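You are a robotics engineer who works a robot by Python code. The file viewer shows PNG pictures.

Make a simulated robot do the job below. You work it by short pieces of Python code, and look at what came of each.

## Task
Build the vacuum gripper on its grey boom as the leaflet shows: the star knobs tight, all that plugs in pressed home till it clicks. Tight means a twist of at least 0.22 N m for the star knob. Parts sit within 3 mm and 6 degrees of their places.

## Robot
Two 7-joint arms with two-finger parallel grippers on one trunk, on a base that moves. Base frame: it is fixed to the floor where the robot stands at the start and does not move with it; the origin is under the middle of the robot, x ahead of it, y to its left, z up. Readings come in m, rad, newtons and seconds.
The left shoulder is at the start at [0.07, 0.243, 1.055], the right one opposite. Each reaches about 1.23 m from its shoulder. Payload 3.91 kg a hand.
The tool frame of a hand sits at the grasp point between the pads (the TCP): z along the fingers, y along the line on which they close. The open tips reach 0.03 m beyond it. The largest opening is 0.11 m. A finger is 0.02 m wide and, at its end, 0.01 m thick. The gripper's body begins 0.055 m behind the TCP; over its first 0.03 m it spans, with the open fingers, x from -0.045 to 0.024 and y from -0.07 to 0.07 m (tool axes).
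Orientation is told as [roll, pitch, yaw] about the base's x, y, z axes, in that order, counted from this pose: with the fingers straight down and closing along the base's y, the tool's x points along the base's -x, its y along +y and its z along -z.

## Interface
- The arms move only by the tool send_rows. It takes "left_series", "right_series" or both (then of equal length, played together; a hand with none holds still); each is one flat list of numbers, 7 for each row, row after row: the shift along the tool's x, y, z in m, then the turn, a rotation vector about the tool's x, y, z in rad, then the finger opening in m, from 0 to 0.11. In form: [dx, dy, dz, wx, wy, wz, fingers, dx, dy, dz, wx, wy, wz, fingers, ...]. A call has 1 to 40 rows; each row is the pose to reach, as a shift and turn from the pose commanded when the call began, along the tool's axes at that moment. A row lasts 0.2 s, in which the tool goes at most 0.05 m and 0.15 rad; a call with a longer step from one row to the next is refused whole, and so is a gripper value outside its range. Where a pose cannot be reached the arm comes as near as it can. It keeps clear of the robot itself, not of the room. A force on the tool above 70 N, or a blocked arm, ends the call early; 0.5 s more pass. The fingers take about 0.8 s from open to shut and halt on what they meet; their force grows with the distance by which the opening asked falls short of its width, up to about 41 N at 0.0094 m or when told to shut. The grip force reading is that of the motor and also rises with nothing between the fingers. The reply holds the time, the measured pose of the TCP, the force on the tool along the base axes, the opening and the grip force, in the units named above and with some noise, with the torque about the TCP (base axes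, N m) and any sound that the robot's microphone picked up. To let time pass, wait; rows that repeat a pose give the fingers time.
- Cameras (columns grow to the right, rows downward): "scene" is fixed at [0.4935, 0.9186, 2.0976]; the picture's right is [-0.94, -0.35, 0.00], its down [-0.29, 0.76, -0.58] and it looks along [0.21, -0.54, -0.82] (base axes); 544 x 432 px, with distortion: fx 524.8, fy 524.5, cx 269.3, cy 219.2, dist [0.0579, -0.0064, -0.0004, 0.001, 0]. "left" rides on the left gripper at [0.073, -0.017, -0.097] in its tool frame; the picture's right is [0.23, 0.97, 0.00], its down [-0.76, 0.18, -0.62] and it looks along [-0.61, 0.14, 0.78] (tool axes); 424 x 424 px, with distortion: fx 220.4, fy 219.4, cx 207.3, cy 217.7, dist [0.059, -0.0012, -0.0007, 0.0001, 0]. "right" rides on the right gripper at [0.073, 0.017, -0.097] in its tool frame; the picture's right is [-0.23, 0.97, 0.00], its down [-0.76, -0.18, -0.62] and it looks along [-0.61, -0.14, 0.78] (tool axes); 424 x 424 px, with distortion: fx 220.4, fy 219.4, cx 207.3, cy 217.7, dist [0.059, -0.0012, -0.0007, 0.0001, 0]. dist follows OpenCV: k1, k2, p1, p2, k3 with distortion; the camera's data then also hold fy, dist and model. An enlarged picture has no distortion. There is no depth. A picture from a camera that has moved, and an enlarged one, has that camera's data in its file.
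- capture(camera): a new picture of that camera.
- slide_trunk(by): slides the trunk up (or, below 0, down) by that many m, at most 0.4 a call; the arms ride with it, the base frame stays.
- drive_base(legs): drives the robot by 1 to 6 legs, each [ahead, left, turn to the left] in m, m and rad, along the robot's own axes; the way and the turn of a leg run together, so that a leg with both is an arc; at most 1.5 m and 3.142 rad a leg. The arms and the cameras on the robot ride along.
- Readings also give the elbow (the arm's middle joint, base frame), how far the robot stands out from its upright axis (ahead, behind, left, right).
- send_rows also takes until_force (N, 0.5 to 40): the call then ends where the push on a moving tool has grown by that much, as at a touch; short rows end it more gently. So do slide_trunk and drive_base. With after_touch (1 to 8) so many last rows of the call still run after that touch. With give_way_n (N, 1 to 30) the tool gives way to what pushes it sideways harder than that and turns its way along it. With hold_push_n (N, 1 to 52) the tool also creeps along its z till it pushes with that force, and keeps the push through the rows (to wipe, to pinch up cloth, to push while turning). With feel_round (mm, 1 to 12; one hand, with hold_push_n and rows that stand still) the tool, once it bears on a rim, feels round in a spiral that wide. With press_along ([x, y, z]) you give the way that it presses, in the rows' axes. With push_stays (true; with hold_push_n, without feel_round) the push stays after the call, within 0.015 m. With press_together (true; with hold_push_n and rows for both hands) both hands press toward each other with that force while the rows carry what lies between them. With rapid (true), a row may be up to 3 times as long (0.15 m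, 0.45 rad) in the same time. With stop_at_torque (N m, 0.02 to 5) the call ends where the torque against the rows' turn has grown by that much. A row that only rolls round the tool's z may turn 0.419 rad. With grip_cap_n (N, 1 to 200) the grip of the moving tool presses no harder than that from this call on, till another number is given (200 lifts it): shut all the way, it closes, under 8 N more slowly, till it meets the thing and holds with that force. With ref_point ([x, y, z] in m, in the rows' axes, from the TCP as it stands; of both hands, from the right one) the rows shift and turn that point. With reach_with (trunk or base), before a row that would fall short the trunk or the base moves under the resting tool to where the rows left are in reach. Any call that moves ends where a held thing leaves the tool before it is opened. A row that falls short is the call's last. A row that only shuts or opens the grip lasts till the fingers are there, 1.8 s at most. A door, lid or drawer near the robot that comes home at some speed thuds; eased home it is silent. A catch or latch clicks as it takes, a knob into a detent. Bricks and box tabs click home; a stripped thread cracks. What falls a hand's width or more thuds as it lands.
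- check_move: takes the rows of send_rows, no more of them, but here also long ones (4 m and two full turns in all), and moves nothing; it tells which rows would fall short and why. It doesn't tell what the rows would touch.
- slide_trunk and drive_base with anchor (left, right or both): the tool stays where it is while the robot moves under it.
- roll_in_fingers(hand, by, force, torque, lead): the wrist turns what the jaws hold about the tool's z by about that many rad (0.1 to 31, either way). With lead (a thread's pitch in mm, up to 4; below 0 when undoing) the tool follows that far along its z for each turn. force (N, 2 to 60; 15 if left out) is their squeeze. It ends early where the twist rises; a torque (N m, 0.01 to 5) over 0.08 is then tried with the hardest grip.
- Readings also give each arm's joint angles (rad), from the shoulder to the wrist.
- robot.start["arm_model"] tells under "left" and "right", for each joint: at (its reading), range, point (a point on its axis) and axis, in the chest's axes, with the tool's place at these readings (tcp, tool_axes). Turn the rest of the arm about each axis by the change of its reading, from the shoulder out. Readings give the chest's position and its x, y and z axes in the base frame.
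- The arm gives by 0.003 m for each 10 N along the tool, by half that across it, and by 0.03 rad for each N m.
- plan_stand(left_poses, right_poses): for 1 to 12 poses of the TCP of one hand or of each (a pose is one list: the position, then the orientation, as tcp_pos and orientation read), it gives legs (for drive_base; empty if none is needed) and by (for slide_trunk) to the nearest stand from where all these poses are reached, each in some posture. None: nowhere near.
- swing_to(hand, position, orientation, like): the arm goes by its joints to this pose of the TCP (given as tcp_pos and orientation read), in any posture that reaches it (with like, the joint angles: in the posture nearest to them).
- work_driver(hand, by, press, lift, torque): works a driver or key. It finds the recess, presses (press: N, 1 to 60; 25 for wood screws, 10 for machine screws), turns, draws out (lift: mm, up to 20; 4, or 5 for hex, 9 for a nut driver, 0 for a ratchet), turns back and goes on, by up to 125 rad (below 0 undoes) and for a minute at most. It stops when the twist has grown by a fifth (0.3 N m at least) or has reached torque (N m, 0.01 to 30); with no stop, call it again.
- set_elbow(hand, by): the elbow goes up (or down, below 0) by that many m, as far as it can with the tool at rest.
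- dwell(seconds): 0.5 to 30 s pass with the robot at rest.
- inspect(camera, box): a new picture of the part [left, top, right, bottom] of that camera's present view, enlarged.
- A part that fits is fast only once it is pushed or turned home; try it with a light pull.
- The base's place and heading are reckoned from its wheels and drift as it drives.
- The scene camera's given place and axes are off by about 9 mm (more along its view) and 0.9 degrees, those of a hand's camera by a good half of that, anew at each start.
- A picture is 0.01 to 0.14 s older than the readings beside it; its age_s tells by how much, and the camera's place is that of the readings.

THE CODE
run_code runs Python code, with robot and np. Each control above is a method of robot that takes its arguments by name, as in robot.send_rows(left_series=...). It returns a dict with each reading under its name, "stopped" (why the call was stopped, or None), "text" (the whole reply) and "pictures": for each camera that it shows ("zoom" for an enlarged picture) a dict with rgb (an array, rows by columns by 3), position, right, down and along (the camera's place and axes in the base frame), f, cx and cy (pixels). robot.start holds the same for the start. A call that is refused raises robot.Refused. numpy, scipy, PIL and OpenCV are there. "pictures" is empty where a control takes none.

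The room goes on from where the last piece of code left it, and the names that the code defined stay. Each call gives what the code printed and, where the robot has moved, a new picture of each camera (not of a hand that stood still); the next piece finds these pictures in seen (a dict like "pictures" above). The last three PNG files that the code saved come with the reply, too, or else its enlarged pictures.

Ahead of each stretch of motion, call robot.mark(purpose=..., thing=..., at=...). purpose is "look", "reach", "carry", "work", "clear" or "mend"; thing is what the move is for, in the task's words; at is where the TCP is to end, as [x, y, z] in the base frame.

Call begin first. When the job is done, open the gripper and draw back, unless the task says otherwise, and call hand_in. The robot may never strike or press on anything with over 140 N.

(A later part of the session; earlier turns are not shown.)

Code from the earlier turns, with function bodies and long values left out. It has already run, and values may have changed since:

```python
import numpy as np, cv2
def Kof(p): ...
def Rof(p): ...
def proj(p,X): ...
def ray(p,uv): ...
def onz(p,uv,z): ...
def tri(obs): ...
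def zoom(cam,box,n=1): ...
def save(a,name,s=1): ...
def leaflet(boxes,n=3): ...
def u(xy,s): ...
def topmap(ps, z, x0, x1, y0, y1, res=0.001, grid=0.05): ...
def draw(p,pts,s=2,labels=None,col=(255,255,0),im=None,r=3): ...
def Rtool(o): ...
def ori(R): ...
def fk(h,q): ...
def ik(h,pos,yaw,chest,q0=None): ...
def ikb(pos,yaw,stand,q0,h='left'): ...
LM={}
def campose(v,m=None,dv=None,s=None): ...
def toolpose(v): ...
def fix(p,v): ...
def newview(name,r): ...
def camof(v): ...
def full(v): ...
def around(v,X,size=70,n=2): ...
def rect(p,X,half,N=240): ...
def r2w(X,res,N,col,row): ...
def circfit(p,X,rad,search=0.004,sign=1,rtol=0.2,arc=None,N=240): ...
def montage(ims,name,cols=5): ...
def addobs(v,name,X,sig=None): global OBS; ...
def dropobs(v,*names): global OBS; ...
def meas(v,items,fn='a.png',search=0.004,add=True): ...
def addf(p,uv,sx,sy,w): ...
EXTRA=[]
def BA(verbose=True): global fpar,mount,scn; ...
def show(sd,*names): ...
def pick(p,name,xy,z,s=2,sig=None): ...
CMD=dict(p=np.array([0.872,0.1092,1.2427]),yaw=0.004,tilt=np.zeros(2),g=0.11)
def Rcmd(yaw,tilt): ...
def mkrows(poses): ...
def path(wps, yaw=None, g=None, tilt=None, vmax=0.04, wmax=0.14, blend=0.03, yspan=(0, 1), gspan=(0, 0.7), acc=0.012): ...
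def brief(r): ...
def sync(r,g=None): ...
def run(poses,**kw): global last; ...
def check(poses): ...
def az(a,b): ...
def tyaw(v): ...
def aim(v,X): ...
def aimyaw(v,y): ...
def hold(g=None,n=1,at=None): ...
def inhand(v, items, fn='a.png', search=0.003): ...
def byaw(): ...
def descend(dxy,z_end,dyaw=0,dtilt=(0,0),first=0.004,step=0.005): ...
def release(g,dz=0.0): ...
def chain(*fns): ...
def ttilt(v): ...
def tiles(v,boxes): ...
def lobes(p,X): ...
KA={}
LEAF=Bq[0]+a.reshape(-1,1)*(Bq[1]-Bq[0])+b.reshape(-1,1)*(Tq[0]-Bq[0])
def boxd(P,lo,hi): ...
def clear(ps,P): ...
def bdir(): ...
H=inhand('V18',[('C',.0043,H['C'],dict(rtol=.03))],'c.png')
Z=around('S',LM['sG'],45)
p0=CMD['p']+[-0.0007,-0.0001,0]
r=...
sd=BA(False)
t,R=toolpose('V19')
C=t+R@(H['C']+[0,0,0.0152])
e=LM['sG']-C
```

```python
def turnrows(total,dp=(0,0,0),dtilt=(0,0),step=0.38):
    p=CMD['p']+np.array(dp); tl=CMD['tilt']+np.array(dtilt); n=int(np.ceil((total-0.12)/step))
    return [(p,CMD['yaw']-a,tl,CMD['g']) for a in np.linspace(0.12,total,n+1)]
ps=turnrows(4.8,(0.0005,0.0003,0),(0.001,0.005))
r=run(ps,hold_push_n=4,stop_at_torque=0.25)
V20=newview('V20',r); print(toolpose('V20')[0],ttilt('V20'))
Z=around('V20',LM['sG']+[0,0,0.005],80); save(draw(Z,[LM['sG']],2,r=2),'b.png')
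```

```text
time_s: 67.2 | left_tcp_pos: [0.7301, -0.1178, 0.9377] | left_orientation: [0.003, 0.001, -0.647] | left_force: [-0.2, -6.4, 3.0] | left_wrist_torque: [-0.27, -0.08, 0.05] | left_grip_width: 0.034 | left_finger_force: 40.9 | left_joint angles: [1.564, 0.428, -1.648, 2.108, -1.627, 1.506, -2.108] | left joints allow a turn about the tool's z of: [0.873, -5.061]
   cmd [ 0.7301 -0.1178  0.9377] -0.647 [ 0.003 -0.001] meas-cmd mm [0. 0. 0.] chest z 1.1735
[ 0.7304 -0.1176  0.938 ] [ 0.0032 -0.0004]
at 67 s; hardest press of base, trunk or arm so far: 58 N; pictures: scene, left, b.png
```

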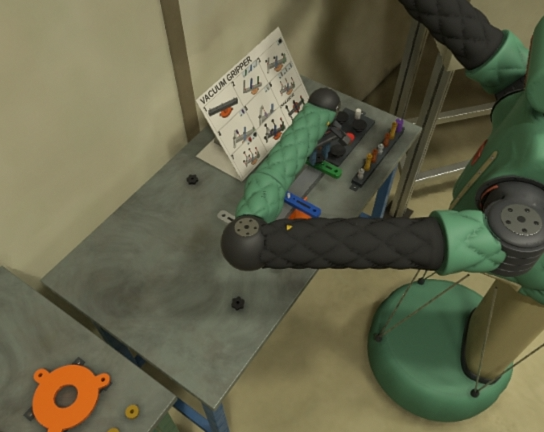

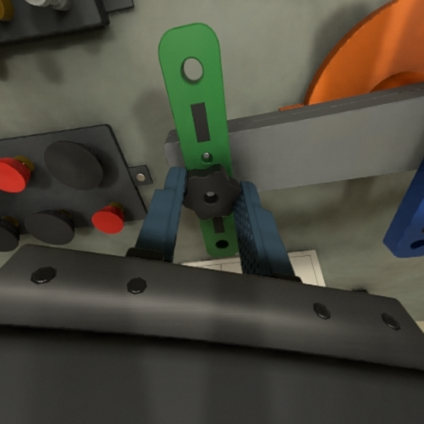

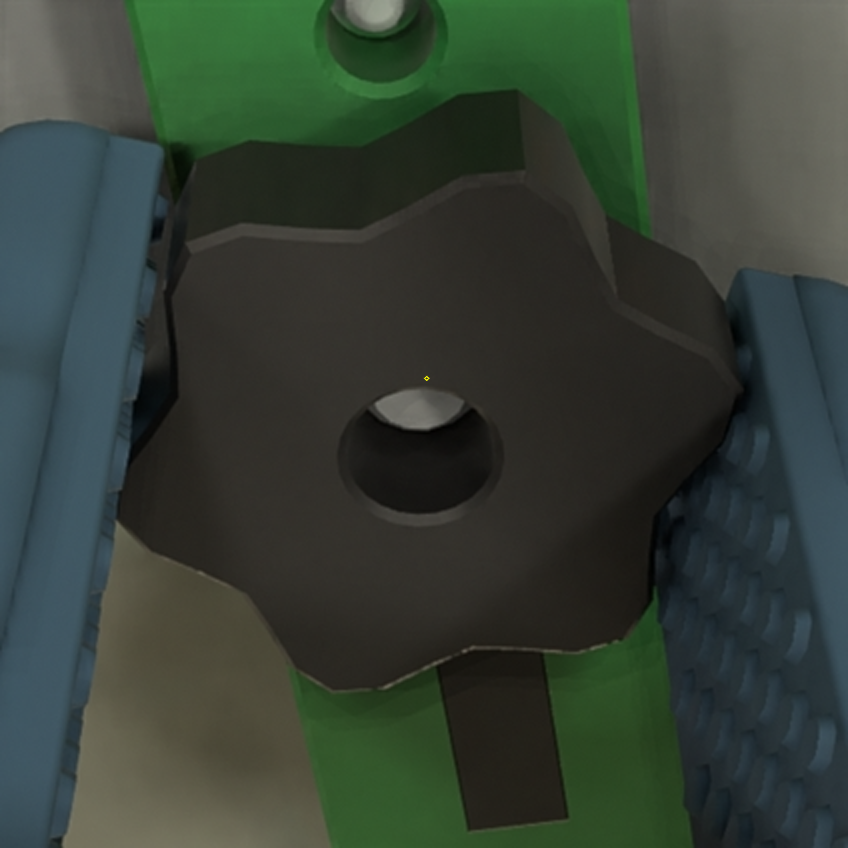

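```python
meas('V20',[(k,.0052,dict(rtol=.03)) for k in ('hGn0','hGf0')],'a.png')
tiles('V20',[[0,135,79,214],[35,125,114,204],[70,175,149,254],[0,185,79,264],[0,0,79,79]])
sd=BA(); show(sd,'sG','hGn0','hGf0')
H=inhand('V20',[('C',.0043,H['C'],dict(rtol=.03))],'c.png')
t,R=toolpose('V20'); C=t+R@(H['C']+[0,0,0.0152]); e=LM['sG']-C; print(t,e,ttilt('V20'))
```

```text
V20 hGn0 [ 0.6695 -0.101   0.8998] r 5.94 shift [0.58 0.22]
V20 hGf0 [ 0.791  -0.1332  0.8998] r 5.18 shift [ 0.35 -0.08]
mount [ 1.09 -1.8   0.3   1.53 -6.65  3.33] sd [0.38 0.21 0.82 1.02 1.55 1.06]
scene [ -1.7   9.5  -3.6   0.8  -8.2 -10.2] fpar [-0.17  0.94 -0.02] fres [-0.1  0.2 -0.1  0.5 -0.3  0.1 -0.1 -0.   0.  -0.2 -0.2 -0.3  0.1 -0.2]
V17 [ 0.11  0.49 -0.04  0.09 -0.06 -0.09]
V18 [-0.23 -0.26 -0.02 -0.14 -0.3  -0.7 ]
V19 [ 0.54 -0.11  0.01 -0.01 -0.05  0.18]
V20 [-0.3  -0.04  0.05 -0.    0.06  0.63]
rms 0.25991017552516293 outliers []
sG [ 0.7298 -0.1168  0.9137] [0.3 0.4 0.9]
hGn0 [ 0.6691 -0.1011  0.9   ] [0.3 0.4 1. ]
hGf0 [ 0.7907 -0.1331  0.8999] [0.3 0.4 1. ]
V20 C [ 0.73   -0.1176  0.9204] r 4.33 shift [-0.24  0.04]
  tool C [ 0.01 -0.1  17.6 ]
[ 0.7301 -0.1176  0.938 ] [-0.0002  0.0008  0.0085] [ 0.0032 -0.0003]
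at 67 s; hardest press of base, trunk or arm so far: 58 N; pictures: a.png, c.png
```

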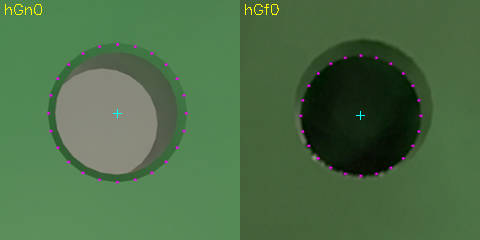

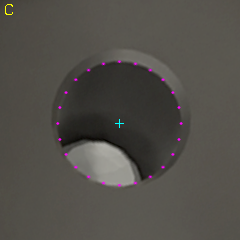

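```python
dropobs('V20','hGn0')
EXTRA.append(lambda G:(G('sG')[:2]-np.array([0.7300,-0.1177]))/0.0003)
r=run([(CMD['p']+[0,-0.0009,0.0004],CMD['yaw'],CMD['tilt'],0.0)])
r=robot.roll_in_fingers(hand='left',by=31,force=15,torque=0.35,lead=1.25); last=r; brief(r)
```

```text
time_s: 67.7 | left_tcp_pos: [0.7301, -0.1178, 0.9377] | left_orientation: [0.005, 0.001, -0.647] | left_force: [1.7, -3.1, 3.6] | left_wrist_torque: [-0.17, -0.12, 0.0] | left_grip_width: 0.034 | left_finger_force: 41.7 | left_joint angles: [1.564, 0.424, -1.648, 2.108, -1.627, 1.508, -2.107] | left joints allow a turn about the tool's z of: [0.873, -5.061]
   cmd [ 0.7301 -0.1187  0.9381] -0.647 [ 0.003 -0.001] meas-cmd mm [ 0.   0.9 -0.4] chest z 1.1735
time_s: 126.5 | left_tcp_pos: [0.7294, -0.1174, 0.9362] | left_orientation: [0.011, 0.003, -1.17] | left_force: [-0.8, -0.5, -0.2] | left_mean force: [0.12, 0.08, -0.54] | left_wrist_torque: [0.0, 0.0, 0.01] | left_grip_width: 0.0524 | left_finger_force: 0.1 | left_joint angles: [1.452, 0.424, -1.538, 2.11, -1.689, 1.62, -2.634] | fingers rolled: 16.232 | strokes: 6
at 127 s; hardest press of base, trunk or arm so far: 58 N; pictures: scene, left
```

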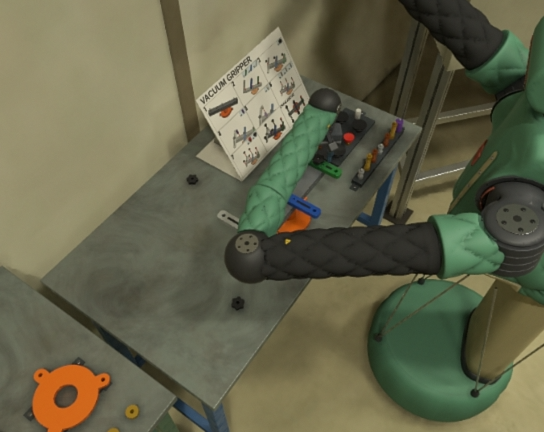

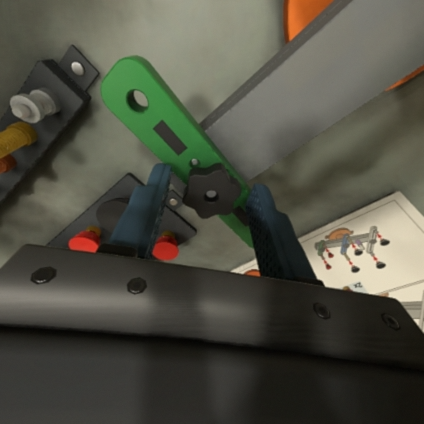

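```python
print(r['text']); print({k:v for k,v in r.items() if k not in ('text','pictures')})
sync(r,0.0524); CMD['yaw']=r['left_orientation'][2]
V21=newview('V21',r)
Z=around('V21',LM['sG']+[0,0,0.002],80); save(draw(Z,[LM['sG']],2,r=2),'b.png')
Z2=around('S',LM['sG'],45); save(draw(Z2,[np.r_[LM['sG'][:2],z] for z in (0.9158,0.9178,0.9198)],2,r=2),'c.png')
```

```text
time_s: 126.5
left_tcp_pos: [0.7294, -0.1174, 0.9362]
left_orientation: [0.011, 0.003, -1.17]
left_force: [-0.8, -0.5, -0.2]
left_mean force: [0.12, 0.08, -0.54]
left_wrist_torque: [0.0, 0.0, 0.01]
left_grip_width: 0.0524
left_finger_force: 0.1
left_joint angles: [1.452, 0.424, -1.538, 2.11, -1.689, 1.62, -2.634]
left_elbow: [0.734, 0.3858, 1.1162]
right_tcp_pos: [0.6864, -0.8433, 1.3024]
right_orientation: [0.013, 0.006, 0.001]
right_force: [0.9, 0.3, 0.0]
right_mean force: [0.15, -0.07, 0.12]
right_wrist_torque: [0.0, 0.02, 0.03]
right_grip_width: 0.1099
right_finger_force: 0.1
right_joint angles: [2.103, 0.03, 1.468, 1.604, -2.105, -1.639, -1.677]
right_elbow: [0.6937, -0.3437, 1.4517]
trunk travel left (down, up): [-0.62, 0.32]
robot x, y, heading: [0.1599, -0.0516, 0.002]
stands out: [0.665, 0.27, 0.502, 0.865]
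chest position: [0.1725, -0.0519, 1.1735]
chest axes: [[0.9999, 0.0028, -0.0098], [-0.0027, 1.0, 0.002], [0.0098, -0.002, 1.0]]
hardest press of base, trunk or arm so far: 58 N
stops so far: 1
fingers rolled: 16.232
strokes: 6
{'stopped': None, 'time_s': 126.5, 'left_tcp_pos': [0.7294, -0.1174, 0.9362], 'left_orientation': [0.011, 0.003, -1.17], 'left_force': [-0.8, -0.5, -0.2], 'left_mean force': [0.12, 0.08, -0.54], 'left_wrist_torque': [0.0, 0.0, 0.01], 'left_grip_width': 0.0524, 'left_finger_force': 0.1, 'left_joint angles': [1.452, 0.424, -1.538, 2.11, -1.689, 1.62, -2.634], 'left_elbow': [0.734, 0.3858, 1.1162], 'right_tcp_pos': [0.6864, -0.8433, 1.3024], 'right_orientation': [0.013, 0.006, 0.001], 'right_force': [0.9, 0.3, 0.0], 'right_mean force': [0.15, -0.07, 0.12], 'right_wrist_torque': [0.0, 0.02, 0.03], 'right_grip_width': 0.1099, 'right_finger_force': 0.1, 'right_joint angles': [2.103, 0.03, 1.468, 1.604, -2.105, -1.639, -1.677], 'right_elbow': [0.6937, -0.3437, 1.4517], 'trunk travel left (down, up)': [-0.62, 0.32], 'robot x, y, heading': [0.1599, -0.0516, 0.002], 'stands out': [0.665, 0.27, 0.502, 0.865], 'chest position': [0.1725, -0.0519, 1.1735], 'chest axes': [[0.9999, 0.0028, -0.0098], [-0.0027, 1.0, 0.002], [0.0098, -0.002, 1.0]], 'hardest press of base, trunk or arm so far': '58 N', 'stops so far': 1, 'fingers rolled': 16.232, 'strokes': 6}
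at 127 s; hardest press of base, trunk or arm so far: 58 N; pictures: b.png, c.png
```

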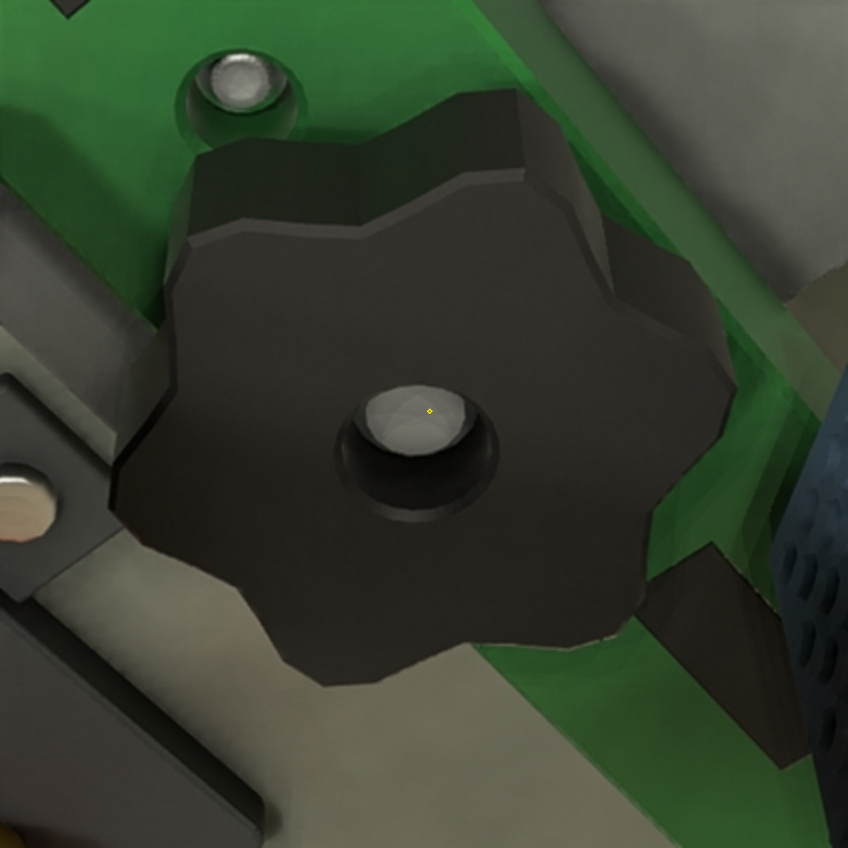

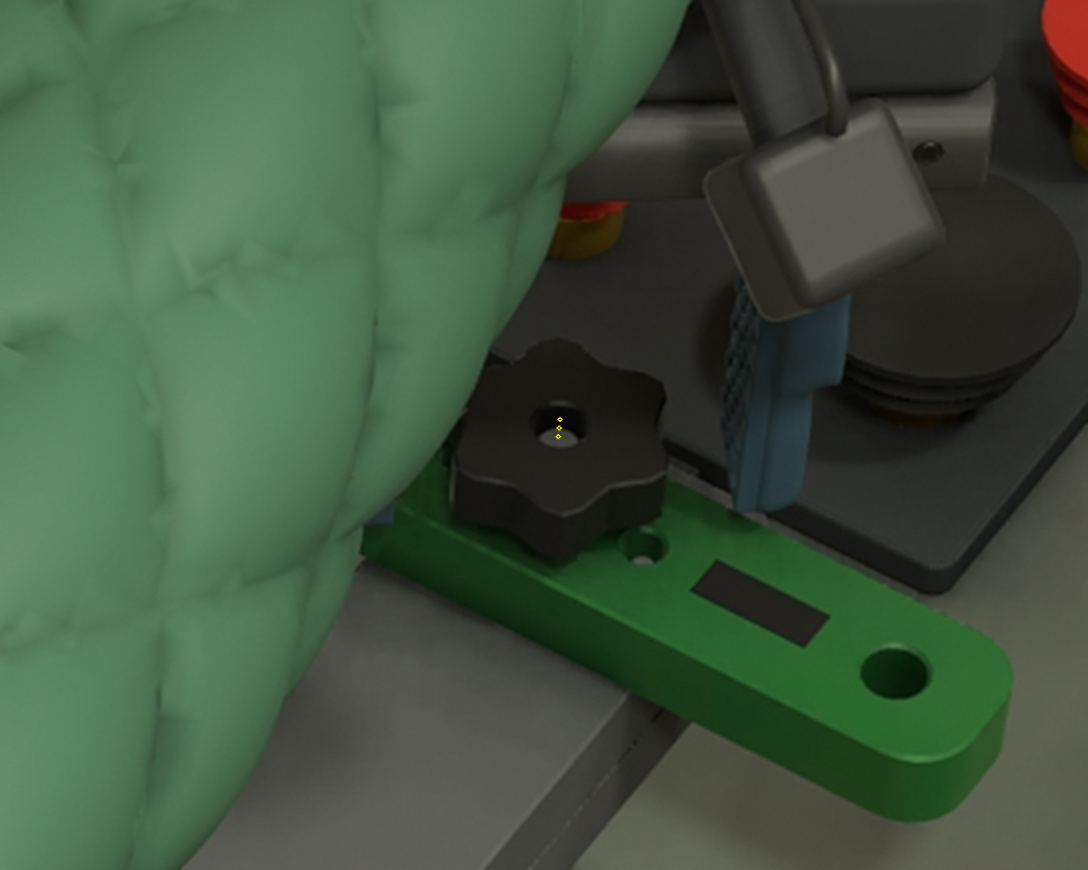

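```python
tiles('V21',[[0,70,79,149],[0,110,79,189],[50,190,129,269],[120,185,199,264]])
r=robot.roll_in_fingers(hand='left',by=20,force=15,torque=0.35,lead=1.25); last=r; brief(r)
sync(r,r['left_grip_width']); CMD['yaw']=r['left_orientation'][2]
V22=newview('V22',r)
Z=around('V22',LM['sG']+[0,0,0.002],80); save(draw(Z,[LM['sG']],2,r=2),'b.png')
Z2=around('S',LM['sG'],45); save(draw(Z2,[np.r_[LM['sG'][:2],z] for z in (0.9158,0.9178,0.9198)],2,r=2),'c.png')
```

```text
time_s: 172.9 | left_tcp_pos: [0.73, -0.1174, 0.9343] | left_orientation: [-0.003, -0.013, 0.439] | left_force: [0.2, -1.3, 0.6] | left_mean force: [0.39, 0.2, 0.16] | left_wrist_torque: [0.0, 0.02, -0.01] | left_grip_width: 0.0535 | left_finger_force: 0.0 | left_joint angles: [1.372, 0.422, -1.461, 2.112, -1.733, 1.688, -1.035] | fingers rolled: 7.697 | strokes: 5 | stopped: the twist at the wrist rose to the torque asked for
at 173 s; hardest press of base, trunk or arm so far: 58 N; pictures: scene, left, b.png, c.png
```

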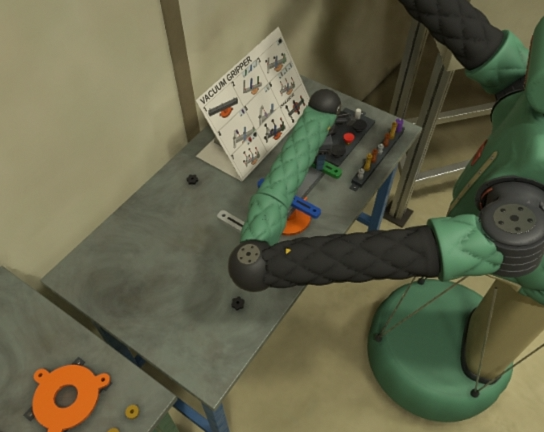

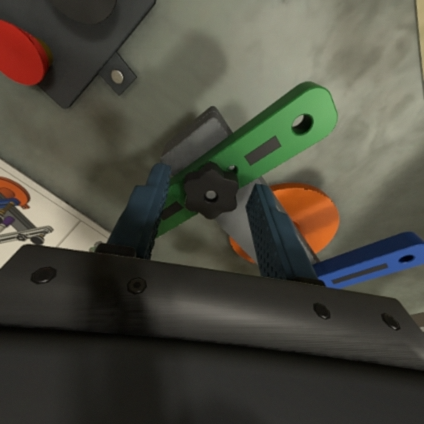

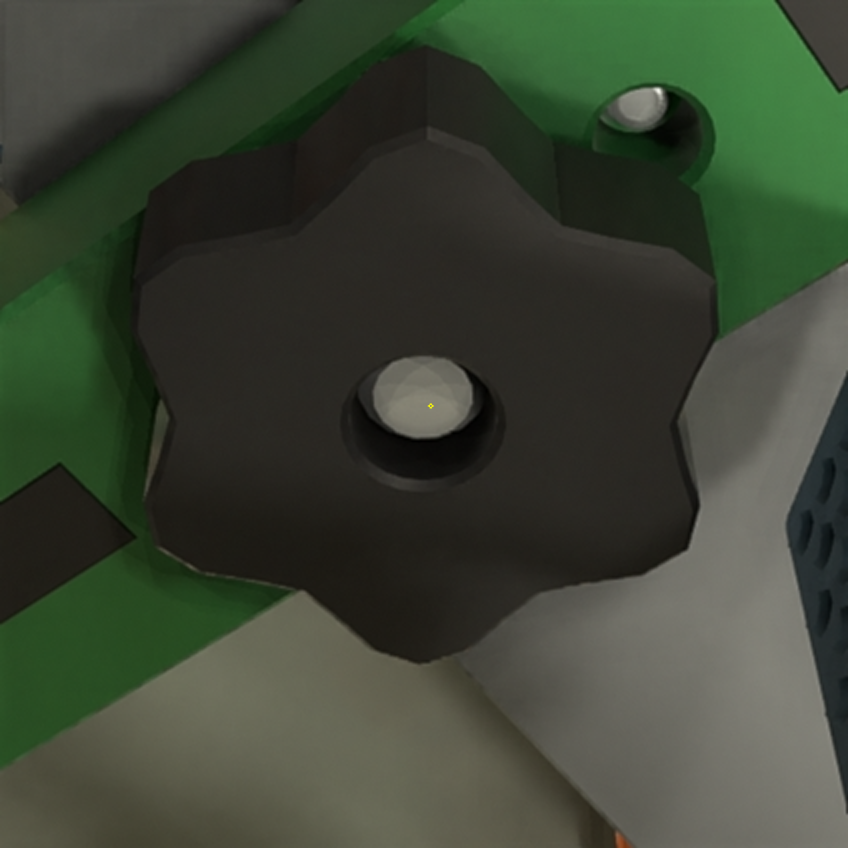

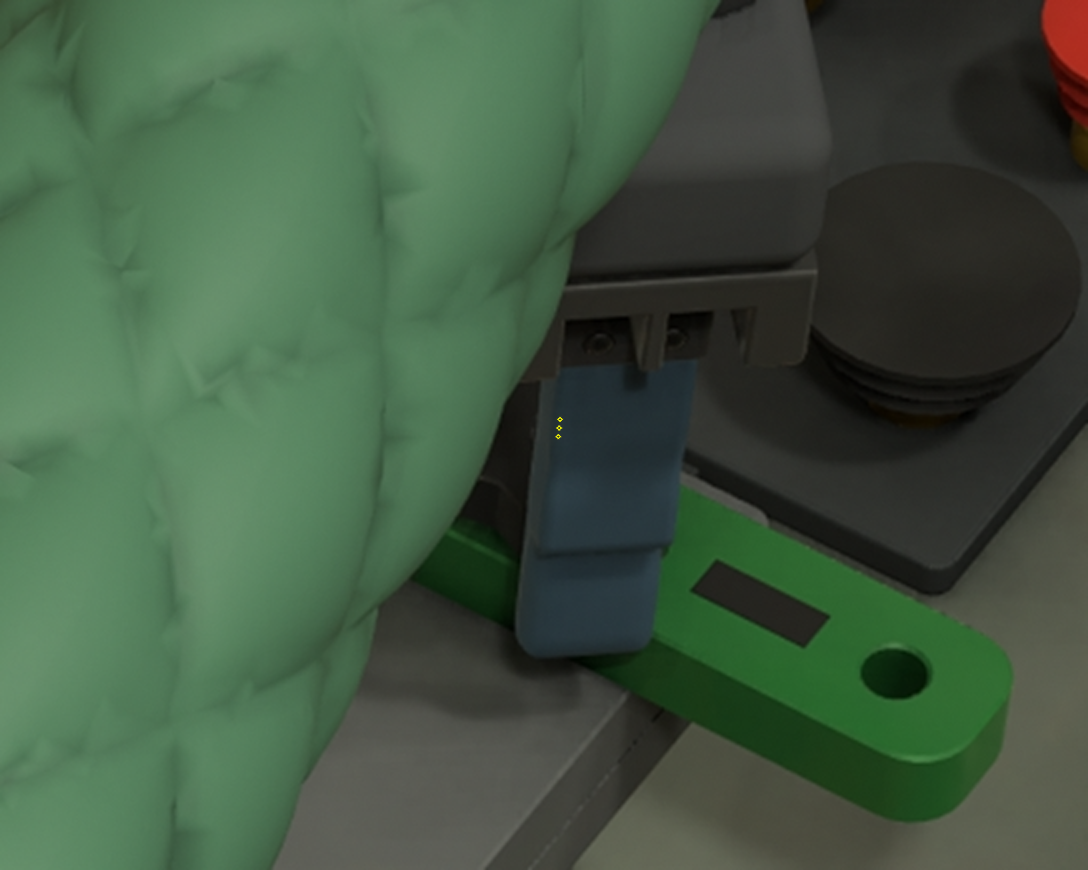

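```python
robot.mark(purpose='reach',thing='star knob',at=[1.101,0.010,0.835])
G=np.r_[LM['kA'][:2],0.835]; yA=KA['kA']+np.radians(240)
ps=path([CMD['p']+[0,0,0.065],[0.9,0.06,1.0],np.r_[G[:2]+[0.0,0.04],0.99],np.r_[G[:2]+[0.001,0.004],0.91],np.r_[G[:2],0.875]],yaw=yA,tilt=(0,0),blend=0.05,yspan=(0.03,0.88))
print(len(ps),clear(ps,LEAF),clear([(G,yA,[0,0],.054)],LEAF)); check(ps)
```

```text
37 [0.075 0.043 0.034 0.118 0.035] [0.081 0.042 0.032 0.119 0.032]
every row is in reach
at 173 s; hardest press of base, trunk or arm so far: 58 N; pictures: scene
```

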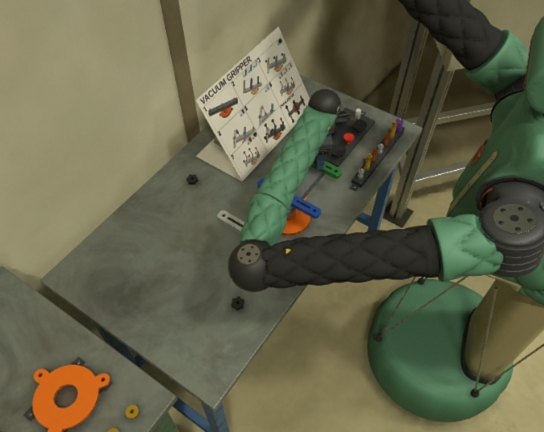

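```python
r=run(ps); assert not r['stopped']
V23=newview('V23',r)
meas('V23',[('kA',.0043,dict(rtol=.03))],'a.png')
sd=BA(False); show(sd,'kA','sB','sG')
tg=aim('V23',np.r_[LM['kA'][:2],0.8345])
ps=path([tg],yaw=aimyaw('V23',yA),tilt=CMD['tilt']-ttilt('V23'),acc=0.008)
r=run(ps+hold(0.0,at=ps[-1]))
V24=newview('V24',r); t,R=toolpose('V24'); c3=R.T@(LM['kA']-t); print(c3,ttilt('V24'))
H=inhand('V24',[('C',.0043,c3,dict(rtol=.03))],'c.png')
```

```text
time_s: 180.7 | left_tcp_pos: [1.1004, 0.0104, 0.8756] | left_orientation: [-0.001, -0.002, -1.763] | left_force: [0.0, 0.1, 0.3] | left_wrist_torque: [0.0, -0.02, 0.0] | left_grip_width: 0.0535 | left_finger_force: 0.0 | left_joint angles: [1.3, 0.375, -1.297, 1.262, -1.868, 1.642, 2.213] | left joints allow a turn about the tool's z of: [5.236, -0.873]
   cmd [1.1011 0.0098 0.875 ] 4.5197 [0. 0.] meas-cmd mm [-0.7  0.6  0.6] chest z 1.1741
V23 kA [1.1012 0.0102 0.8154] r 4.33 shift [0.07 0.4 ]
kA [1.1012 0.0098 0.8151] [0.3 0.4 0.9]
sB [0.7704 0.0373 0.9136] [0.2 0.3 0.9]
sG [ 0.7299 -0.1173  0.9135] [0.2 0.3 0.9]
time_s: 183.0 | left_tcp_pos: [1.1019, 0.0105, 0.8354] | left_orientation: [-0.002, -0.001, -1.764] | left_force: [0.9, 0.1, 0.1] | left_wrist_torque: [-0.02, -0.02, -0.01] | left_grip_width: 0.0342 | left_finger_force: 41.3 | left_joint angles: [1.267, 0.365, -1.316, 1.234, -1.888, 1.602, 2.201] | left joints allow a turn about the tool's z of: [5.061, -0.873]
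   cmd [1.1017 0.0098 0.834 ] 4.5198 [ 0.0022 -0.0013] meas-cmd mm [0.2 0.7 1.4] chest z 1.1741
[-0.0001 -0.0003  0.0199] [-0.0008  0.0033]
V24 C [1.1014 0.0088 0.8151] r 4.37 shift [ 0.25 -0.91]
  tool C [-0.95  0.09 19.88]
at 183 s; hardest press of base, trunk or arm so far: 58 N; pictures: scene, left, a.png, c.png
```

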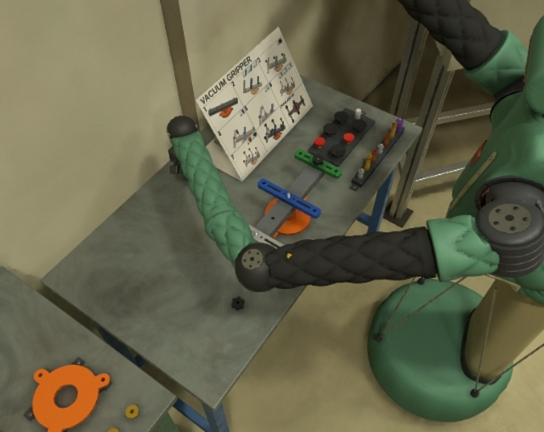

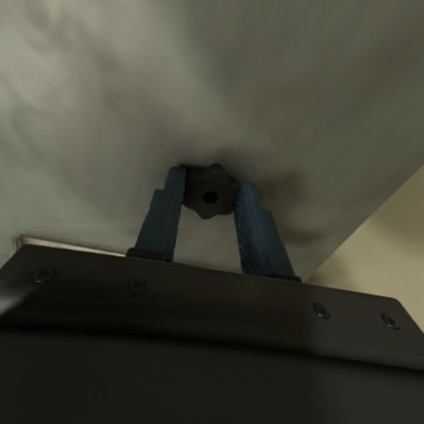

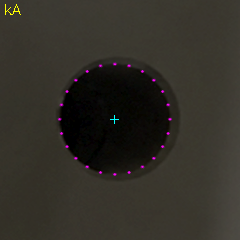

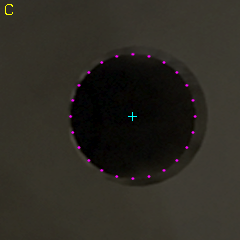

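```python
robot.mark(purpose='carry',thing='star knob onto the blue bar',at=[0.770,0.037,0.94])
h=np.r_[LM['sB'][:2],0.9555]+[0.0005,0,0]
ps=path([CMD['p']+[0.0,0.004,0.05],[1.07,0.045,0.98],np.r_[h[:2]+[0.04,0.003],0.975],h],yaw=4.4,tilt=(0.001,0.002),blend=0.045,yspan=(0.5,0.95))
print(len(ps),clear(ps,LEAF)); r=run(ps); assert not r['stopped']
V25=newview('V25',r)
meas('V25',[(k,.0052,dict(rtol=.03)) for k in ('hBn0','hBf0')],'a.png')
sd=BA(False); show(sd,'sB','hBn0','hBf0')
H=inhand('V25',[('C',.0043,[-0.0004,0,0.019],dict(rtol=.03))],'c.png')
t,R=toolpose('V25'); C=t+R@(H['C']+[0,0,0.0152]); e=LM['sB']-C; print(t,e,ttilt('V25'))
```

```text
15 [0.087 0.042 0.033 0.119 0.032]
time_s: 186.3 | left_tcp_pos: [0.7707, 0.0388, 0.9547] | left_orientation: [-0.003, 0.003, -1.882] | left_force: [-0.1, 0.1, 0.3] | left_wrist_torque: [0.01, 0.0, -0.01] | left_grip_width: 0.0342 | left_finger_force: 40.9 | left_joint angles: [1.29, 0.709, -1.302, 2.169, -1.709, 1.759, 2.676] | left joints allow a turn about the tool's z of: [5.585, -0.349]
   cmd [0.7709 0.0373 0.9555] 4.4 [0.001 0.002] meas-cmd mm [-0.2  1.5 -0.8] chest z 1.1733
V25 hBn0 [0.6857 0.0607 0.9   ] r 5.23 shift [0.34 0.45]
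V25 hBf0 [0.8547 0.0154 0.9   ] r 5.19 shift [-0.38  0.6 ]
sB [0.7704 0.0373 0.9135] [0.2 0.3 0.8]
hBn0 [0.6854 0.0602 0.8998] [0.3 0.4 0.9]
hBf0 [0.8551 0.0148 0.8998] [0.3 0.5 1. ]
V25 C [0.7704 0.0374 0.9366] r 4.35 shift [-0.04 -0.01]
  tool C [-0.42 -0.04 19.  ]
[0.7706 0.0378 0.9556] [ 0.0001 -0.0001 -0.008 ] [0.0016 0.0028]
at 186 s; hardest press of base, trunk or arm so far: 58 N; pictures: scene, left, a.png, c.png
```

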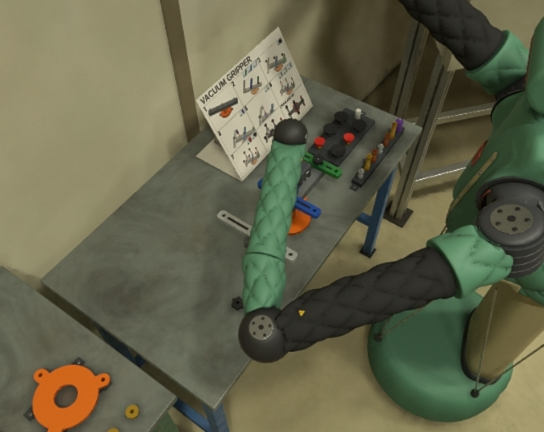

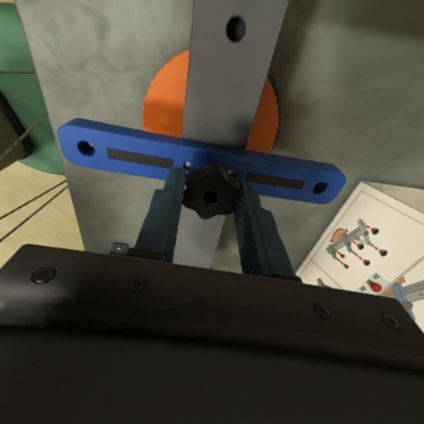

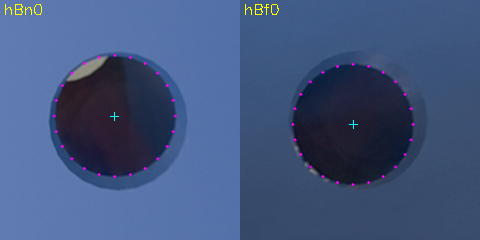

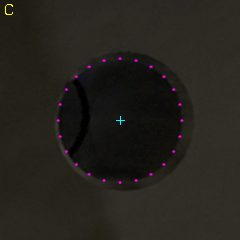

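```python
meas('V25',[('hole',.00517,dict(rtol=.03))],'a.png')
r=run(descend([0,-0.0003],0.936,first=0.003,step=0.004),until_force=5)
V26=newview('V26',r)
meas('V26',[(k,.0052,dict(rtol=.03)) for k in ('hBn0','hBf0')],'a.png')
sd=BA(False)
t,R=toolpose('V26'); C=t+R@(H['C']+[0,0,0.0152]); e=LM['sB']-C; print(t,e,ttilt('V26'))
```

```text
V25 hole [0.7907 0.1144 0.8838] r 5.22 shift [-0.04 -0.21]
time_s: 188.2 | left_tcp_pos: [0.7702, 0.0383, 0.9399] | left_orientation: [-0.003, 0.001, -1.882] | left_force: [1.7, 0.3, 1.3] | left_wrist_torque: [-0.06, 0.07, -0.01] | left_grip_width: 0.0342 | left_finger_force: 40.9 | left_joint angles: [1.271, 0.709, -1.312, 2.166, -1.733, 1.745, 2.67] | left joints allow a turn about the tool's z of: [5.585, -0.349] | stopped in row 6 (left hand): the force on the tool changed by as much as was asked; the commanded pose now lies on the row's line, as far along as the tool got
   cmd [0.7702 0.0383 0.9399] 4.4012 [0.0019 0.0025] meas-cmd mm [0. 0. 0.] chest z 1.1733
V26 hBn0 [0.685  0.0606 0.8998] r 5.22 shift [-0.44  0.4 ]
V26 hBf0 [0.8547 0.0152 0.8998] r 5.22 shift [-0.39  0.4 ]
[0.7706 0.0376 0.9399] [0.0001 0.     0.0077] [0.0015 0.003 ]
at 188 s; hardest press of base, trunk or arm so far: 58 N; pictures: scene, left, a.png
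```

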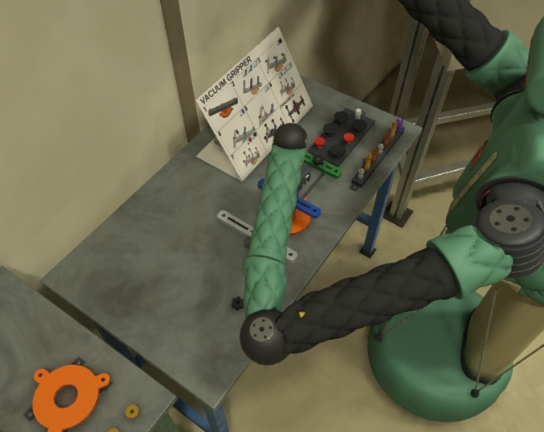

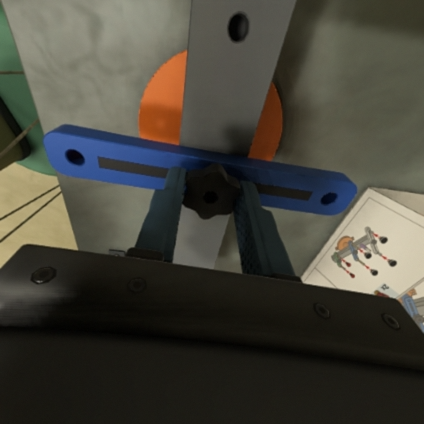

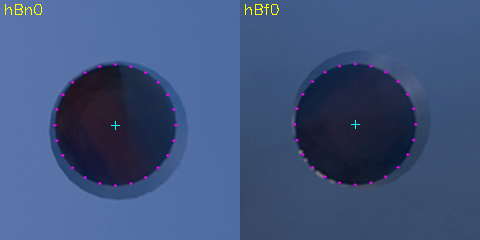

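```python
robot.mark(purpose='work',thing='screw the star knob down on the blue bar',at=[0.770,0.037,0.935])
ST=5*np.pi/3
def rollrows(total,dz=0,n=15):
    # pure roll, eased at both ends; any shift is in the first, short row
    p=CMD['p']+[0,0,dz]; w=np.ones(n); w[0]=0.3; w[1]=0.75; w[-1]=0.45; a=np.cumsum(w)/w.sum()*total
    return [(p,CMD['yaw']-x,CMD['tilt'].copy(),CMD['g']) for x in a]
def gap(v,k):
    # height of the knob's bore top, from its place in the picture, given that it is on the stud's axis
    t,R=toolpose(v); X=np.r_[LM[k][:2],t[2]-H['C'][2]]
    c,rr,dbg=circfit(around(v,X),X,0.00433,0.003,rtol=0.03); cam=full(v)['position']; d=c-cam
    s=((LM[k]-cam)[:2]@d[:2])/(d[:2]@d[:2]); return (cam+s*d)[2],dbg
r=run(rollrows(ST),hold_push_n=4,stop_at_torque=0.25); assert not r['stopped']
v='V27';newview(v,r); print(gap(v,'sB')[0])
Z=around(v,LM['sB']+[0,0,0.005],80); save(Z,'b.png',2)
```

```text
time_s: 192.6 | left_tcp_pos: [0.7696, 0.0383, 0.9393] | left_orientation: [-0.004, 0.001, -0.838] | left_force: [-2.5, -2.3, 5.3] | left_wrist_torque: [0.08, -0.01, 0.04] | left_grip_width: 0.0342 | left_finger_force: 40.9 | left_joint angles: [1.401, 0.73, -1.464, 2.166, -1.684, 1.632, -2.555] | left joints allow a turn about the tool's z of: [0.349, -5.585]
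   cmd [0.7696 0.0383 0.9393] -0.838 [-0.0019  0.0036] meas-cmd mm [0. 0. 0.] chest z 1.1737
0.919188580720036
at 193 s; hardest press of base, trunk or arm so far: 58 N; pictures: scene, left, b.png
```

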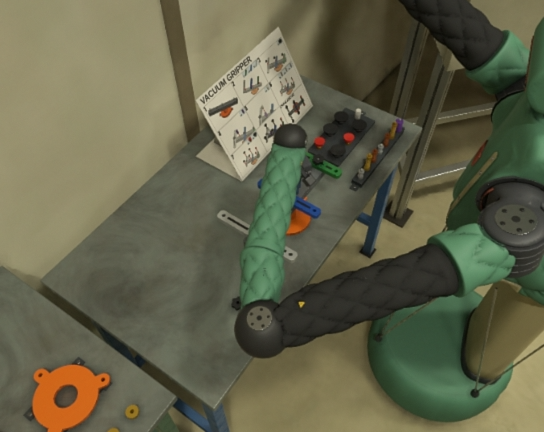

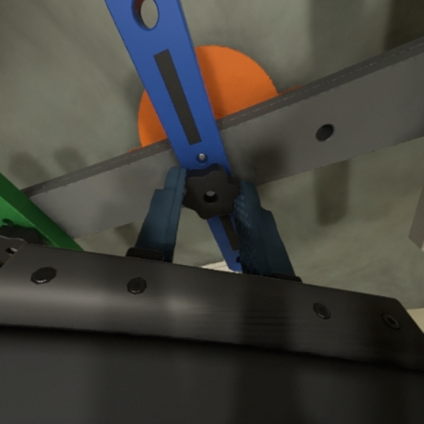

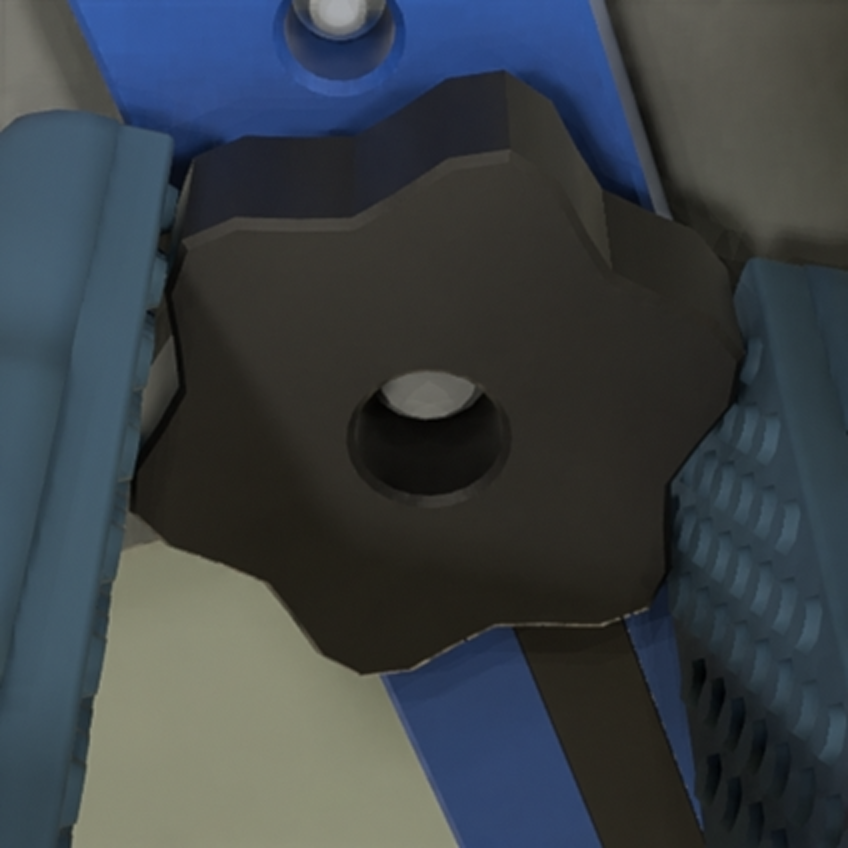

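```python
def stroke(total=ST,dz=-0.0005,dxy=(0,0),back=None):
    back=total if back is None else back
    def a(): return [(CMD['p']+[dxy[0],dxy[1],dz],CMD['yaw'],CMD['tilt'],0.047)]
    ps=chain(a,lambda:rollrows(-back),lambda:hold(0.0))
    r=run(ps); assert not r['stopped']
    return run(rollrows(total),stop_at_torque=0.2)
r=stroke(dxy=(-0.0003,-0.0003),dz=0.0); assert not r['stopped']
r=stroke(dz=-0.001)
v='V28';newview(v,r); print(gap(v,'sB')[0])
Z=around(v,LM['sB']+[0,0,0.005],80); save(Z,'b.png',2)
```

```text
time_s: 197.8 | left_tcp_pos: [0.7688, 0.0378, 0.9372] | left_orientation: [-0.007, -0.003, -1.88] | left_force: [1.4, -0.2, -0.1] | left_wrist_torque: [-0.04, -0.03, 0.0] | left_grip_width: 0.0342 | left_finger_force: 41.0 | left_joint angles: [1.251, 0.705, -1.292, 2.164, -1.738, 1.759, 2.665] | left joints allow a turn about the tool's z of: [5.585, -0.349]
   cmd [0.7693 0.038  0.9393] 4.398 [-0.0019  0.0036] meas-cmd mm [-0.5 -0.2 -2.1] chest z 1.1726
time_s: 201.5 | left_tcp_pos: [0.7688, 0.0382, 0.9355] | left_orientation: [-0.003, 0.001, -0.834] | left_force: [1.2, -0.3, -3.6] | left_wrist_torque: [0.0, -0.08, -0.04] | left_grip_width: 0.0342 | left_finger_force: 40.8 | left_joint angles: [1.428, 0.731, -1.503, 2.168, -1.679, 1.606, -2.548] | left joints allow a turn about the tool's z of: [0.349, -5.585]
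   cmd [0.7693 0.038  0.9393] -0.838 [-0.0019  0.0036] meas-cmd mm [-0.5  0.2 -3.8] chest z 1.1759
time_s: 207.1 | left_tcp_pos: [0.7701, 0.0372, 0.9382] | left_orientation: [-0.002, -0.001, -1.885] | left_force: [0.0, -0.1, 1.2] | left_wrist_torque: [0.13, 0.07, 0.02] | left_grip_width: 0.0342 | left_finger_force: 41.2 | left_joint angles: [1.25, 0.707, -1.292, 2.166, -1.744, 1.758, 2.665] | left joints allow a turn about the tool's z of: [5.585, -0.349]
   cmd [0.7693 0.038  0.9383] 4.398 [-0.0019  0.0036] meas-cmd mm [ 0.8 -0.8 -0.1] chest z 1.1754
time_s: 210.6 | left_tcp_pos: [0.7697, 0.0377, 0.9375] | left_orientation: [-0.001, 0.001, -0.842] | left_force: [0.6, -0.4, 0.7] | left_wrist_torque: [-0.02, -0.09, 0.03] | left_grip_width: 0.0342 | left_finger_force: 41.0 | left_joint angles: [1.436, 0.731, -1.506, 2.168, -1.677, 1.602, -2.553] | left joints allow a turn about the tool's z of: [0.349, -5.585]
   cmd [0.7693 0.038  0.9383] -0.838 [-0.0019  0.0036] meas-cmd mm [ 0.4 -0.3 -0.8] chest z 1.1758
0.9180689357269245
at 211 s; hardest press of base, trunk or arm so far: 58 N; pictures: scene, b.png
```

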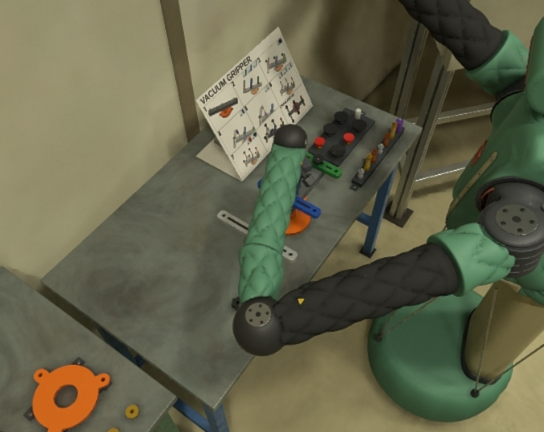

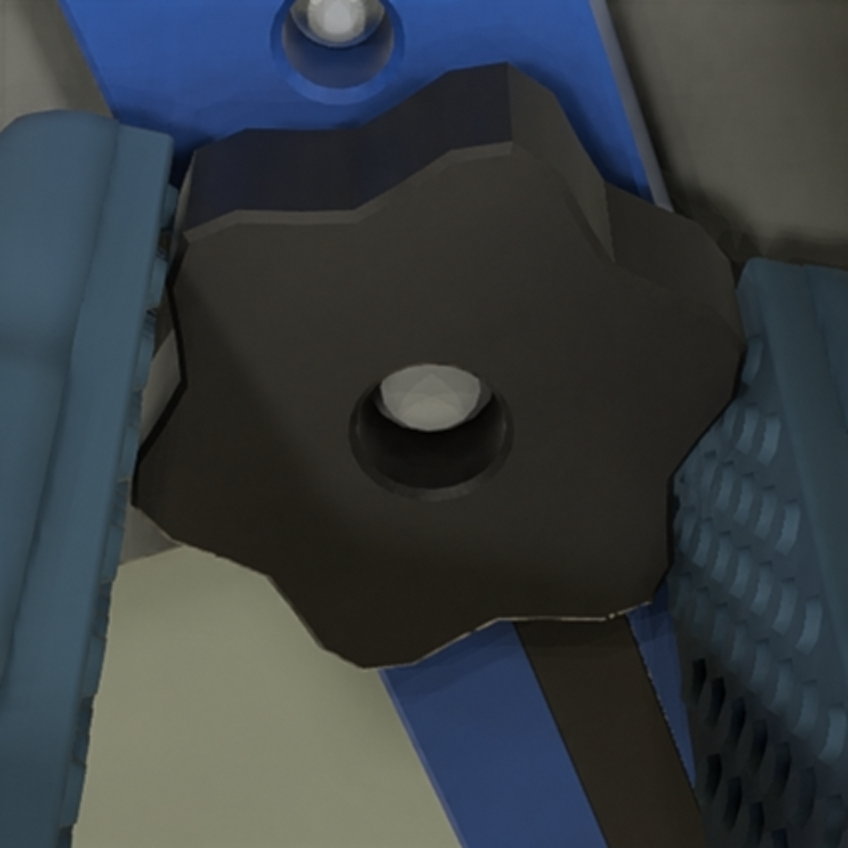

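```python
r=stroke(dz=-0.001); assert not r['stopped']
r=robot.roll_in_fingers(hand='left',by=9,force=15,torque=0.35,lead=1.25); last=r; brief(r)
def ysync(r):
    # yaw from the wrist joint, so that whole turns are counted right
    sync(r,r['left_grip_width']); y=r['left_orientation'][2]; est=r['left_joint angles'][6]+1.75
    CMD['yaw']=y+2*np.pi*np.round((est-y)/(2*np.pi))
ysync(r); print(CMD)
v='V29';newview(v,r); print(gap(v,'sB')[0])
Z=around(v,LM['sB']+[0,0,0.005],80); save(Z,'b.png',2)
```

```text
time_s: 215.1 | left_tcp_pos: [0.77, 0.0359, 0.937] | left_orientation: [-0.004, -0.002, -1.879] | left_force: [2.3, -1.3, 1.7] | left_wrist_torque: [0.0, -0.05, 0.04] | left_grip_width: 0.0342 | left_finger_force: 41.0 | left_joint angles: [1.246, 0.705, -1.288, 2.166, -1.744, 1.759, 2.667] | left joints allow a turn about the tool's z of: [5.585, -0.349]
   cmd [0.7693 0.038  0.9373] 4.398 [-0.0019  0.0036] meas-cmd mm [ 0.7 -2.1 -0.3] chest z 1.1736
time_s: 218.5 | left_tcp_pos: [0.7711, 0.0376, 0.9352] | left_orientation: [-0.004, 0.001, -0.835] | left_force: [1.8, 0.7, -1.1] | left_wrist_torque: [-0.05, -0.04, 0.05] | left_grip_width: 0.0342 | left_finger_force: 41.0 | left_joint angles: [1.431, 0.73, -1.499, 2.166, -1.674, 1.607, -2.55] | left joints allow a turn about the tool's z of: [0.349, -5.585]
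   cmd [0.7693 0.038  0.9373] -0.838 [-0.0019  0.0036] meas-cmd mm [ 1.8 -0.4 -2.1] chest z 1.1732
time_s: 263.4 | left_tcp_pos: [0.7697, 0.037, 0.9328] | left_orientation: [0.002, -0.002, 1.67] | left_force: [0.0, -0.3, 0.3] | left_mean force: [0.21, 0.0, 0.36] | left_wrist_torque: [0.02, 0.0, 0.04] | left_grip_width: 0.0533 | left_finger_force: 0.1 | left_joint angles: [1.215, 0.7, -1.26, 2.166, -1.763, 1.78, -0.07] | fingers rolled: 6.807 | strokes: 5 | stopped: the twist at the wrist rose to the torque asked for
{'p': array([0.7697, 0.037 , 0.9328]), 'yaw': np.float64(1.67), 'tilt': array([0.0018, 0.0022]), 'g': 0.0533}
0.9140112959416058
at 263 s; hardest press of base, trunk or arm so far: 58 N; pictures: scene, left, b.png
```

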